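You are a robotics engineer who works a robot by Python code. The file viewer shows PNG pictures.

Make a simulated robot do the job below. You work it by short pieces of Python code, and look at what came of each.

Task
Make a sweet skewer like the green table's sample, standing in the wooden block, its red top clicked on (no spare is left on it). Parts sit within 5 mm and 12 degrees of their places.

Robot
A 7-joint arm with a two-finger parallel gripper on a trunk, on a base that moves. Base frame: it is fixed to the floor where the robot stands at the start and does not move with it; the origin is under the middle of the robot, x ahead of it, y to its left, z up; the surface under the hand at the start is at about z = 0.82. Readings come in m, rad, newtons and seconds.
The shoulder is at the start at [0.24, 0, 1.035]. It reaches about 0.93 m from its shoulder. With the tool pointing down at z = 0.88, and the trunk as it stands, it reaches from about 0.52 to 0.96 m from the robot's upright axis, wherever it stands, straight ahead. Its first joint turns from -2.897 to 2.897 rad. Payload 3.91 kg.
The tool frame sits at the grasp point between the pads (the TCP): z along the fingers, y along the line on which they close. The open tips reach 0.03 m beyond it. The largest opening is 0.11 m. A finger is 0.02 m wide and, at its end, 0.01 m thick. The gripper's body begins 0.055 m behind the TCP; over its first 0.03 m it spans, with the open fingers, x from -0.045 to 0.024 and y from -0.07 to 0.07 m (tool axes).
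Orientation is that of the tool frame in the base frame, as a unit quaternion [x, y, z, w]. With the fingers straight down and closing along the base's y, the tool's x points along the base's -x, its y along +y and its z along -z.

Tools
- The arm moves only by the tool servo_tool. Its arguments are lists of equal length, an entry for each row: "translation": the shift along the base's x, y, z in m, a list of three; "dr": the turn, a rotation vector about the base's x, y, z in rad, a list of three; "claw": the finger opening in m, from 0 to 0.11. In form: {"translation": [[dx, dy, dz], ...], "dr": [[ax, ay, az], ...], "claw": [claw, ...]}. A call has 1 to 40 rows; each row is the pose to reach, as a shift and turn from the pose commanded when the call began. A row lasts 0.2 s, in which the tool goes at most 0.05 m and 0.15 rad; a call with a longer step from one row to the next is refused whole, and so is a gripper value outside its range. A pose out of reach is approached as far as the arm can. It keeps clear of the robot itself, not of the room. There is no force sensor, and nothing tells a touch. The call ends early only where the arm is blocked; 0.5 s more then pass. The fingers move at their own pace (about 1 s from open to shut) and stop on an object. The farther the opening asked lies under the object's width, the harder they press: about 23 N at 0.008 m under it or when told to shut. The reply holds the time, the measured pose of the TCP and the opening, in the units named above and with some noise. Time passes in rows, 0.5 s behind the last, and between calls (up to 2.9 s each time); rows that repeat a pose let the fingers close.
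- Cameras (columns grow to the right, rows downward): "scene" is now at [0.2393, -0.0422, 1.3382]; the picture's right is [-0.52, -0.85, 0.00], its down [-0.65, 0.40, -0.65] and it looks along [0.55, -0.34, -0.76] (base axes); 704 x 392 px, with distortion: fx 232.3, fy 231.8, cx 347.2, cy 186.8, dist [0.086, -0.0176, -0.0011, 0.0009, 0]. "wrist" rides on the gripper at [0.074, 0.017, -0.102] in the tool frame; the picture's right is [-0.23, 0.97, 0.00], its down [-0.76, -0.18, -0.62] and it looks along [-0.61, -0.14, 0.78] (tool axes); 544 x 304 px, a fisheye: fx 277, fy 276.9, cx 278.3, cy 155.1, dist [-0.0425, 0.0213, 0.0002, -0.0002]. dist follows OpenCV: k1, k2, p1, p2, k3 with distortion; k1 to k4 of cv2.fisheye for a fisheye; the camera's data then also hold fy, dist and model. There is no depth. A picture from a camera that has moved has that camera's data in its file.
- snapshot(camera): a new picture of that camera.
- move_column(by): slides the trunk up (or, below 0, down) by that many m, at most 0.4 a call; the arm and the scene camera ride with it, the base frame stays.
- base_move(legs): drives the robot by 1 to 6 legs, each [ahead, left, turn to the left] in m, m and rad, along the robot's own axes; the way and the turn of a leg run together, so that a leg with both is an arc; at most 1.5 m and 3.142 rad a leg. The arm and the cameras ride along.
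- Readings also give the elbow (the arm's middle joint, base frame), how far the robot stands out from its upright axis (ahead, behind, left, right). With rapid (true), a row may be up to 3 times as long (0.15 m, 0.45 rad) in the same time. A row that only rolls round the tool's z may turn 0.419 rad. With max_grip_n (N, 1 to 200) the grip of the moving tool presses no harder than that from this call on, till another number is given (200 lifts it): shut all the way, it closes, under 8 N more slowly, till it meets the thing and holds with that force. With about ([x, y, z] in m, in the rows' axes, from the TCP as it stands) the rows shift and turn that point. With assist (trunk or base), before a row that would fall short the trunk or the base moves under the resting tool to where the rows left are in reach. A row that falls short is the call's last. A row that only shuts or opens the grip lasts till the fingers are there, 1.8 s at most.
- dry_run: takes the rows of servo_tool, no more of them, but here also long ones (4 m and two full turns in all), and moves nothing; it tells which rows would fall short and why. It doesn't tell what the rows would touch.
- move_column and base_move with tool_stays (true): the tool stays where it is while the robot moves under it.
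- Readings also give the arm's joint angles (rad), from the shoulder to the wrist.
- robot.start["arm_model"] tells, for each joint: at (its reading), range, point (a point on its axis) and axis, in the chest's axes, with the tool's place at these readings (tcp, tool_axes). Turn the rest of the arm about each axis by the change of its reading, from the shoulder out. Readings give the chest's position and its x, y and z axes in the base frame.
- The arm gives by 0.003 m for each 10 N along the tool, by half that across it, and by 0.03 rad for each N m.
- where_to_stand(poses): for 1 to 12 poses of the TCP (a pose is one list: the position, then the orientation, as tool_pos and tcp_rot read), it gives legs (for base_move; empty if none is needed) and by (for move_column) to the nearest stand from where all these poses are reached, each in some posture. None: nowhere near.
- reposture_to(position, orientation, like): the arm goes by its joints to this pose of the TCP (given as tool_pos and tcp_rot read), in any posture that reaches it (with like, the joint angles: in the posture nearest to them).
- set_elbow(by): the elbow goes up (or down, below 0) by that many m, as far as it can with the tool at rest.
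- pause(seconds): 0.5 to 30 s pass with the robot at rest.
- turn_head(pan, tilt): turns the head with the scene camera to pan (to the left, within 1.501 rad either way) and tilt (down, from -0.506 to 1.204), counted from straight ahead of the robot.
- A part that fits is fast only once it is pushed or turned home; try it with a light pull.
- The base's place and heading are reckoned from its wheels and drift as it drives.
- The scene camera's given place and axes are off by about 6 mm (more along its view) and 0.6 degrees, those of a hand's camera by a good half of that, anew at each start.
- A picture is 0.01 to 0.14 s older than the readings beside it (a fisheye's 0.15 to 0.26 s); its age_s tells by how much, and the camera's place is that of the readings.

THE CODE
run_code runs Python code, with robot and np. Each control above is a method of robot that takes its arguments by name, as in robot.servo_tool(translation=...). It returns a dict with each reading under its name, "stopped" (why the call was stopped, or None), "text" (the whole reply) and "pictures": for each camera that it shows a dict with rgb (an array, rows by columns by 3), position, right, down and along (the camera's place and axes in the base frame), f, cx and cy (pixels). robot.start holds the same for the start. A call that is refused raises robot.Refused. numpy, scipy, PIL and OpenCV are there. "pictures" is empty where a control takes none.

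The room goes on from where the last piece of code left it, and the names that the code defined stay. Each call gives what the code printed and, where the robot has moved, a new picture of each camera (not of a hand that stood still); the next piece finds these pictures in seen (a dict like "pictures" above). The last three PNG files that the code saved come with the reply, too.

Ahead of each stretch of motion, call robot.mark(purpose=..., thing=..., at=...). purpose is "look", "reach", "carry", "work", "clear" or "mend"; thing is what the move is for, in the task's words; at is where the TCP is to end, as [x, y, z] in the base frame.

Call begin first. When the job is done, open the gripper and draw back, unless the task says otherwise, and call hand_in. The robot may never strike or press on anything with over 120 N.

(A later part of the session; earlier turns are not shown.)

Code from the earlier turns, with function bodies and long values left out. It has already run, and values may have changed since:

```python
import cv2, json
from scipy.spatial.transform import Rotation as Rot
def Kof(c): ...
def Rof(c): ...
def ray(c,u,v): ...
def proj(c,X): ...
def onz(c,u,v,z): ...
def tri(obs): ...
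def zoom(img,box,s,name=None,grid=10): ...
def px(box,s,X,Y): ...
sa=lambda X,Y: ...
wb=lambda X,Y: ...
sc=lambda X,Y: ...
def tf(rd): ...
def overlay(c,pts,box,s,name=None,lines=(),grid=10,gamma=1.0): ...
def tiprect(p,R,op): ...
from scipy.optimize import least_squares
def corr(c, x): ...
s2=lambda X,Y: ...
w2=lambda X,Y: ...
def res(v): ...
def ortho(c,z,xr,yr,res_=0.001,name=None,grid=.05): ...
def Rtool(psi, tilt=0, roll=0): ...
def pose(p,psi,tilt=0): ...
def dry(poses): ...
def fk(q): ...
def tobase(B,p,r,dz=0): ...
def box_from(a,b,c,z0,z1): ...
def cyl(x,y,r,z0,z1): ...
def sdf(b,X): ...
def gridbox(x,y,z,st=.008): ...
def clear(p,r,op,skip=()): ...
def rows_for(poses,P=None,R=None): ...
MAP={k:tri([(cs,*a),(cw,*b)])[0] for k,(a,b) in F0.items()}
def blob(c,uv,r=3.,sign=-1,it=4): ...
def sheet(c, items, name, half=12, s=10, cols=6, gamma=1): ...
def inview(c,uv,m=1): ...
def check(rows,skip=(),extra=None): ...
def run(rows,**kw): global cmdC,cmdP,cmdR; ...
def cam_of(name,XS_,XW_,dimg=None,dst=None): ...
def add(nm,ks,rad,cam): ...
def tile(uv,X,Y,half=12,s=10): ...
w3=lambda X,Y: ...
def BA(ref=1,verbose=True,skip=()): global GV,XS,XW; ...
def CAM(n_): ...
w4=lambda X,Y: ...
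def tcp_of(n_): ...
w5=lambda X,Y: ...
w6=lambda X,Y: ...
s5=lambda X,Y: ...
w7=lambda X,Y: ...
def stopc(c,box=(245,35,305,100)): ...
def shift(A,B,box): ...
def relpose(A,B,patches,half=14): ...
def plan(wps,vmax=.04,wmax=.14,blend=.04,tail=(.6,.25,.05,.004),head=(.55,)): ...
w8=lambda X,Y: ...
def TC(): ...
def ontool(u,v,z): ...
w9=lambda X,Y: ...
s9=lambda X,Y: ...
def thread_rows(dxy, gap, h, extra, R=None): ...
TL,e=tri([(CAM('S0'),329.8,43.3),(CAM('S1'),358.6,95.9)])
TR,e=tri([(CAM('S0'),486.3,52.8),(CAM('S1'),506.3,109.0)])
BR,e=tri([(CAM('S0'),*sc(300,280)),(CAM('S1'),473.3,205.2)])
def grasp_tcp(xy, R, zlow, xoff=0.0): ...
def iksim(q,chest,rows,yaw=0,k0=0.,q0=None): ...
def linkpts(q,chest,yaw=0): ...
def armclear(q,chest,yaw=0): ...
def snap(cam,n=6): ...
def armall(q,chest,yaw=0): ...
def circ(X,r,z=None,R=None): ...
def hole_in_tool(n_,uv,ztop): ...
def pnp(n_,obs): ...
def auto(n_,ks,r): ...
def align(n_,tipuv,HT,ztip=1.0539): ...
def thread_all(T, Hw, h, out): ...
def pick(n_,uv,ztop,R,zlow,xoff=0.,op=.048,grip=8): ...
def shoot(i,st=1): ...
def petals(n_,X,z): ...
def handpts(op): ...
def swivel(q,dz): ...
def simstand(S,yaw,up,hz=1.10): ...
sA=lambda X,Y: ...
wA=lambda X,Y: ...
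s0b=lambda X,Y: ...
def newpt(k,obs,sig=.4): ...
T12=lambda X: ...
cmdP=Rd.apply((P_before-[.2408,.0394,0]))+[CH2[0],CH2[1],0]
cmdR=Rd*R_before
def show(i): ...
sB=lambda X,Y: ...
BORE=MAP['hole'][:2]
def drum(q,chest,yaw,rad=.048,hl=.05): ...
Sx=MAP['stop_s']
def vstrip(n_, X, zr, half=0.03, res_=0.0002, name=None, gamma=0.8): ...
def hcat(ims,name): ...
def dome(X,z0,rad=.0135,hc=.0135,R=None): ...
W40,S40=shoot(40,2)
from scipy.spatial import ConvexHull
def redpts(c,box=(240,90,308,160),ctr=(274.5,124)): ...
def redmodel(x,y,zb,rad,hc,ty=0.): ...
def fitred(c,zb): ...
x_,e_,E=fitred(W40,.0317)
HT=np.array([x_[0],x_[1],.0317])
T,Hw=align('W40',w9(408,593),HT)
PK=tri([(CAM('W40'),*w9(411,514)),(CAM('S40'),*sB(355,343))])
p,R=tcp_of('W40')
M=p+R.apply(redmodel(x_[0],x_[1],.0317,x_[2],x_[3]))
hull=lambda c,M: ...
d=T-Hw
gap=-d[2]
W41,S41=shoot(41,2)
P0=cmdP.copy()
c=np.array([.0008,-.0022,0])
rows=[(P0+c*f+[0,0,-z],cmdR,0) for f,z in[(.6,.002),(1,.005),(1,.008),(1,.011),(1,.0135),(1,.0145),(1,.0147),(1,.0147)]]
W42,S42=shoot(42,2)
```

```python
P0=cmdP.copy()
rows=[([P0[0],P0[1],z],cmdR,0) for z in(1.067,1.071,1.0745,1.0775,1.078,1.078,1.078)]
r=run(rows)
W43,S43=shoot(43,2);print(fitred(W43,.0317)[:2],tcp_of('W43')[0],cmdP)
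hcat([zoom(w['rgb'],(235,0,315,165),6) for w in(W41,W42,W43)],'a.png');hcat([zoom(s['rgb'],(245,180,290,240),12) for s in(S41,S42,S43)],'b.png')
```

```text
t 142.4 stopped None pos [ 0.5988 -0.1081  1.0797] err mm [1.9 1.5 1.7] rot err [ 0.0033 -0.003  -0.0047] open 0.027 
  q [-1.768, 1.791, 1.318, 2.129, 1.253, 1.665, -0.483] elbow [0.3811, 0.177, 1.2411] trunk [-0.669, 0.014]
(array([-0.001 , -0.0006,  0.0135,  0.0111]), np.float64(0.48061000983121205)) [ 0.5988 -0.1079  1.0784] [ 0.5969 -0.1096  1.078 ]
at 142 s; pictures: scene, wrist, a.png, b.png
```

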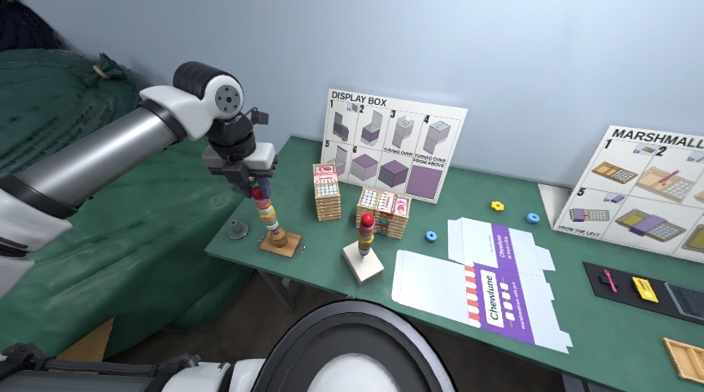

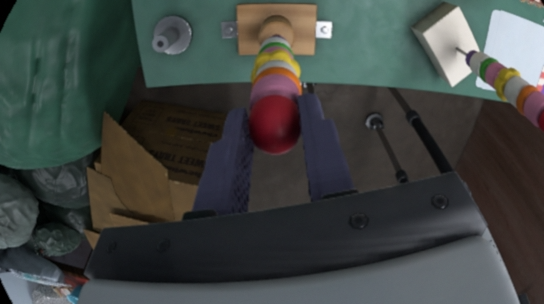

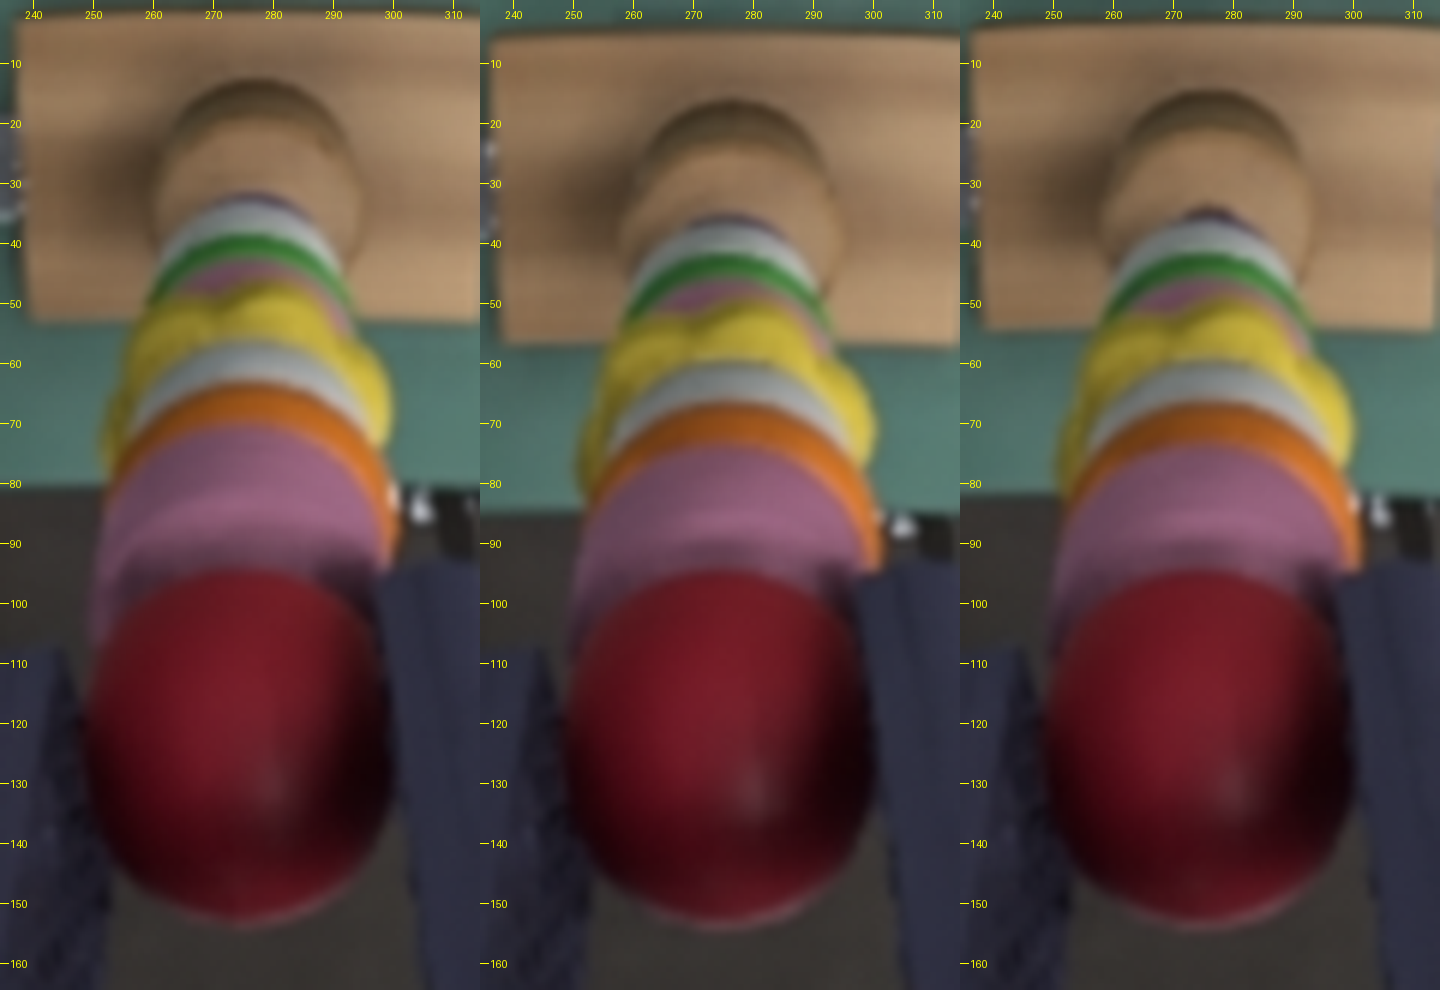

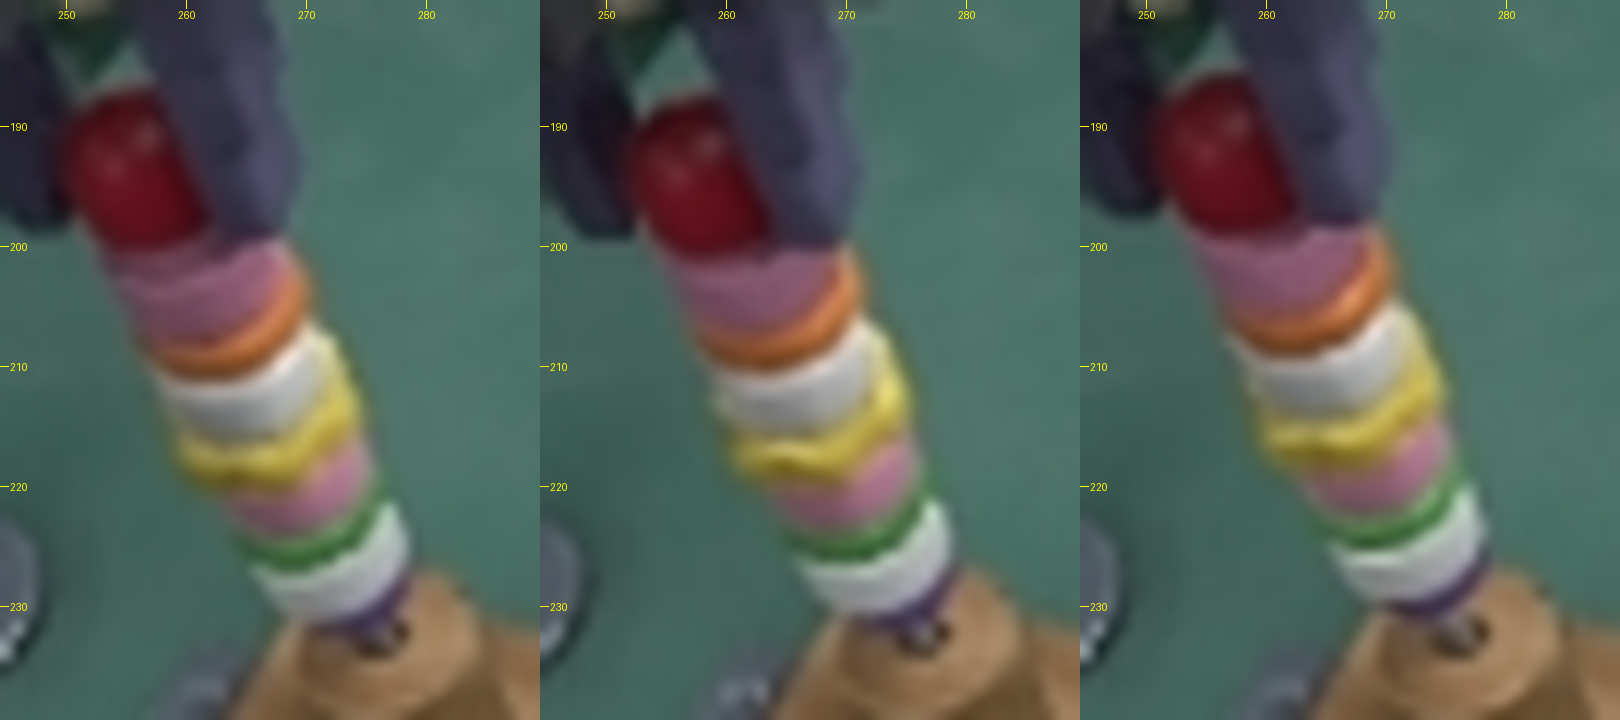

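```python
P0=cmdP.copy()
robot.mark(purpose='clear',thing='finished skewer',at=[0.63,-0.125,1.17])
rows=[([P0[0],P0[1],z],cmdR,0) for z in(1.074,1.071,1.0695,1.0695)]+[([P0[0],P0[1],1.0695],cmdR,.07)]
r=run(rows)
rows=plan([(cmdP+[0,0,.05],cmdR,.075),(cmdP+[.035,-.02,.10],cmdR,.09)],blend=.015,vmax=.03)
print(dry(rows)['text'])
r=run(rows)
W44,S44=shoot(44,2)
print(tri([(CAM('S44'),258,193.5),(CAM('W44'),272,95)]))
hcat([vstrip('S44',np.array([.598,-.106,1]),(.85,1.09),res_=.00025),vstrip('S44',Sx,(.85,1.09),res_=.00025),vstrip('W44',np.array([.598,-.106,1]),(.85,1.09),res_=.00025),vstrip('W44',Sx,(.85,1.09),res_=.00025)],'a.png')
zoom(S44['rgb'],(200,120,560,310),4,'b.png',grid=20)
```

```text
t 144.1 stopped None pos [ 0.5986 -0.1072  1.069 ] err mm [ 1.7  2.4 -0.5] rot err [ 0.0072 -0.004  -0.0066] open 0.0705 
  q [-1.772, 1.78, 1.335, 2.14, 1.272, 1.653, -0.485] elbow [0.3769, 0.1785, 1.2383] trunk [-0.669, 0.014]
every row is in reach
t 146.2 stopped None pos [ 0.6329 -0.1284  1.1701] err mm [1.  1.2 0.6] rot err [ 0.0063  0.0004 -0.0003] open 0.0922 
  q [-1.642, 1.918, 1.215, 1.892, 1.124, 1.78, -0.442] elbow [0.409, 0.1406, 1.2877] trunk [-0.669, 0.014]
(array([ 0.611 , -0.1043,  1.0407]), [[-0.9, 0.0], [1.8, -1.2]])
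at 146 s; pictures: scene, wrist, a.png, b.png
```

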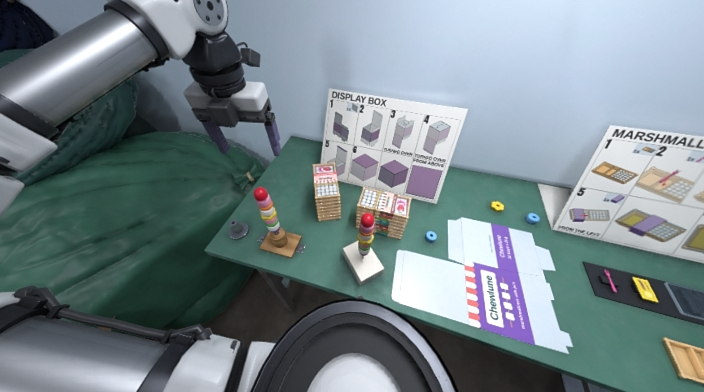

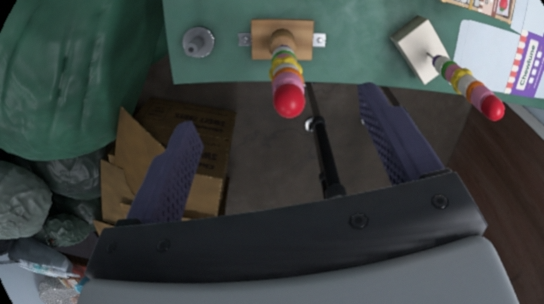

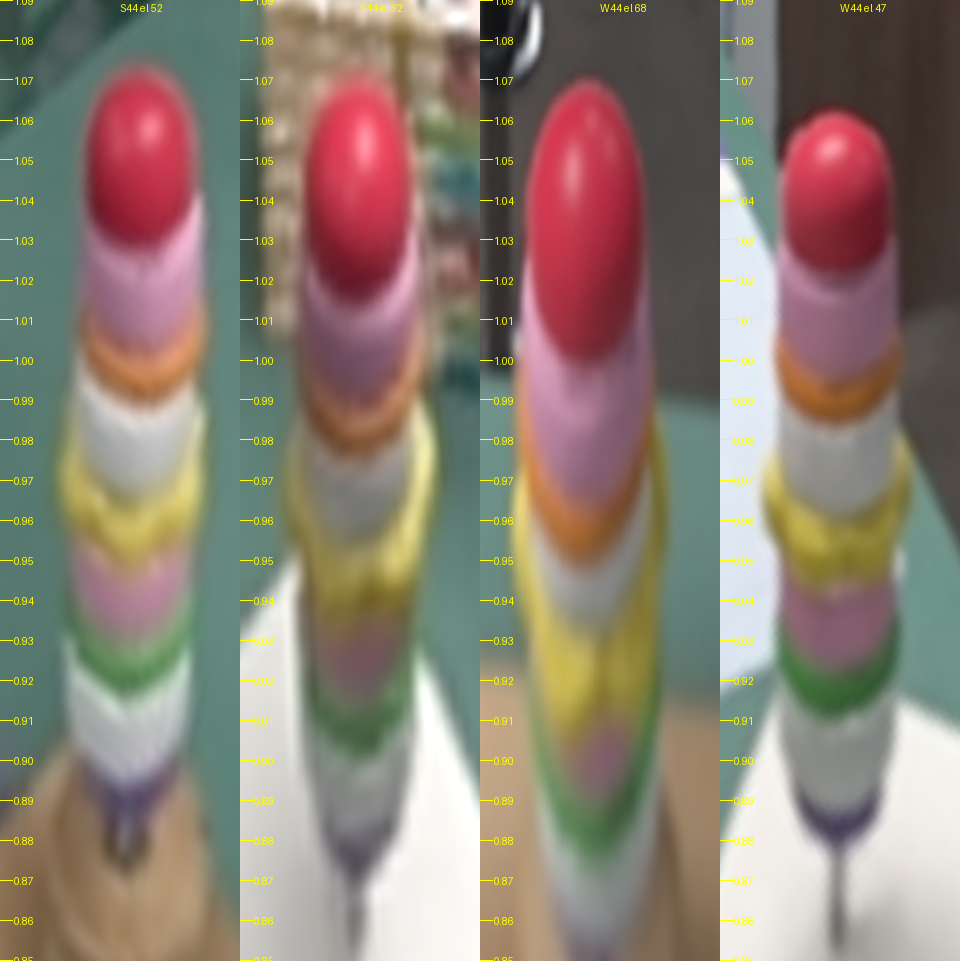

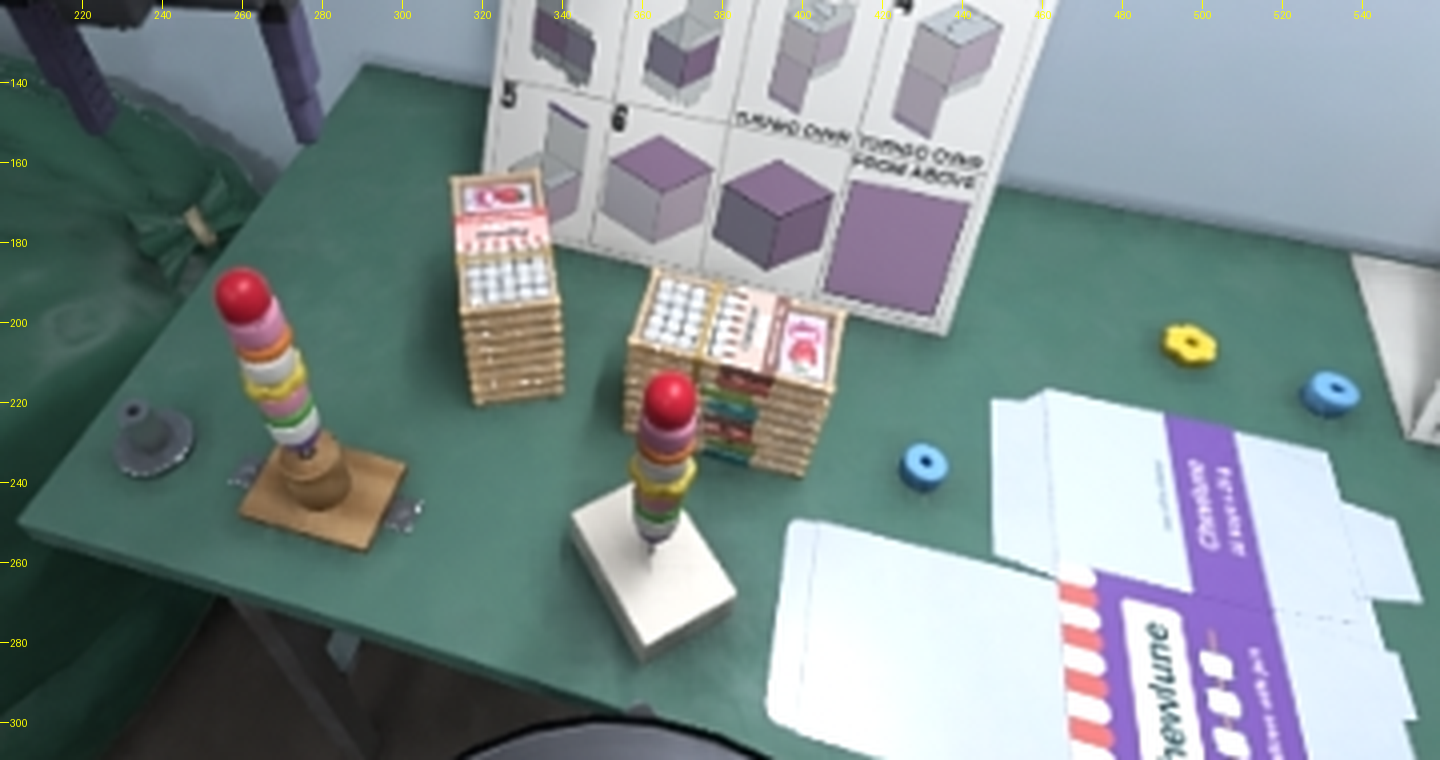

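```python
sC=lambda X,Y:px((200,120),4,X,Y)
X,e=tri([(CAM('S44'),*sC(242,293)),(CAM('W44'),289.3,102.5)]);print('my top centre',X,e,'lean deg',np.degrees(np.arctan2(np.linalg.norm(X[:2]-BORE),X[2]-.879)))
X,e=tri([(CAM('S44'),*sC(671,396)),(CAM('W44'),493.5,108.5)]);print('sample top centre',X,e,Sx)
overlay(CAM('S44'),[MAP[k] for k in('hbase','blue','yellowB','sblk2','sblk3','sblk4','stackA1','stackB1','stackB2','stackB3','stackB4','stop_s','b1','b2','b3')]+[T12(TL),T12(TR),T12(BR)],(200,80,560,310),4,'a.png',grid=20)
```

```text
my top centre [ 0.5994 -0.1117  1.0521] [[0.3, -0.0], [-0.4, 0.3]] lean deg 1.2746080498942407
sample top centre [ 0.4367 -0.2891  1.0452] [[-0.1, 0.1], [0.2, -0.1]] [ 0.4349 -0.2885  1.0477]
at 146 s; pictures: a.png
```

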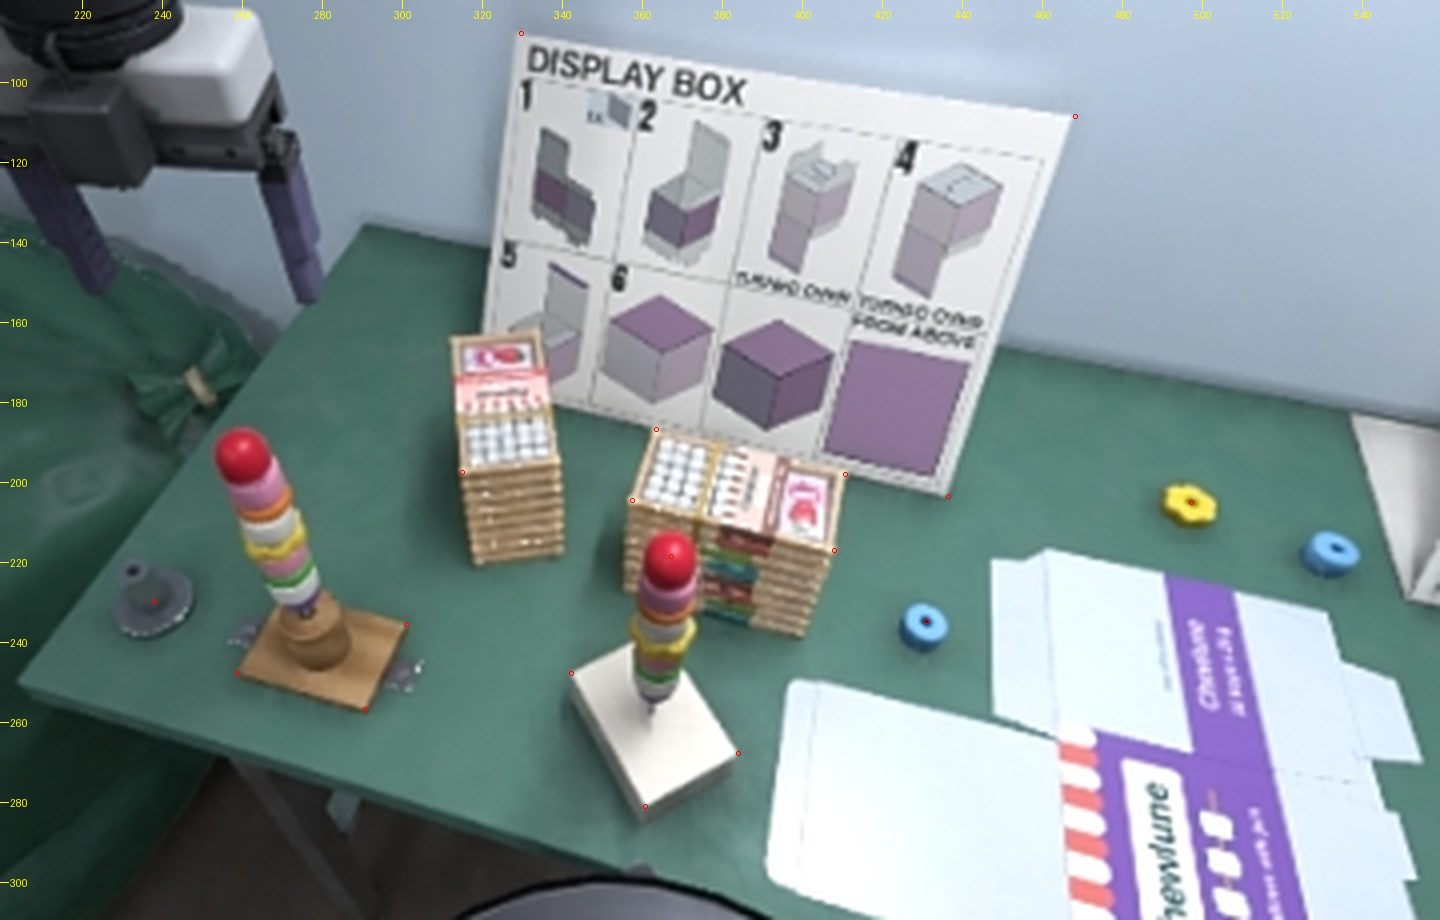

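Request:
hand_in()

```text
Handed in.
```

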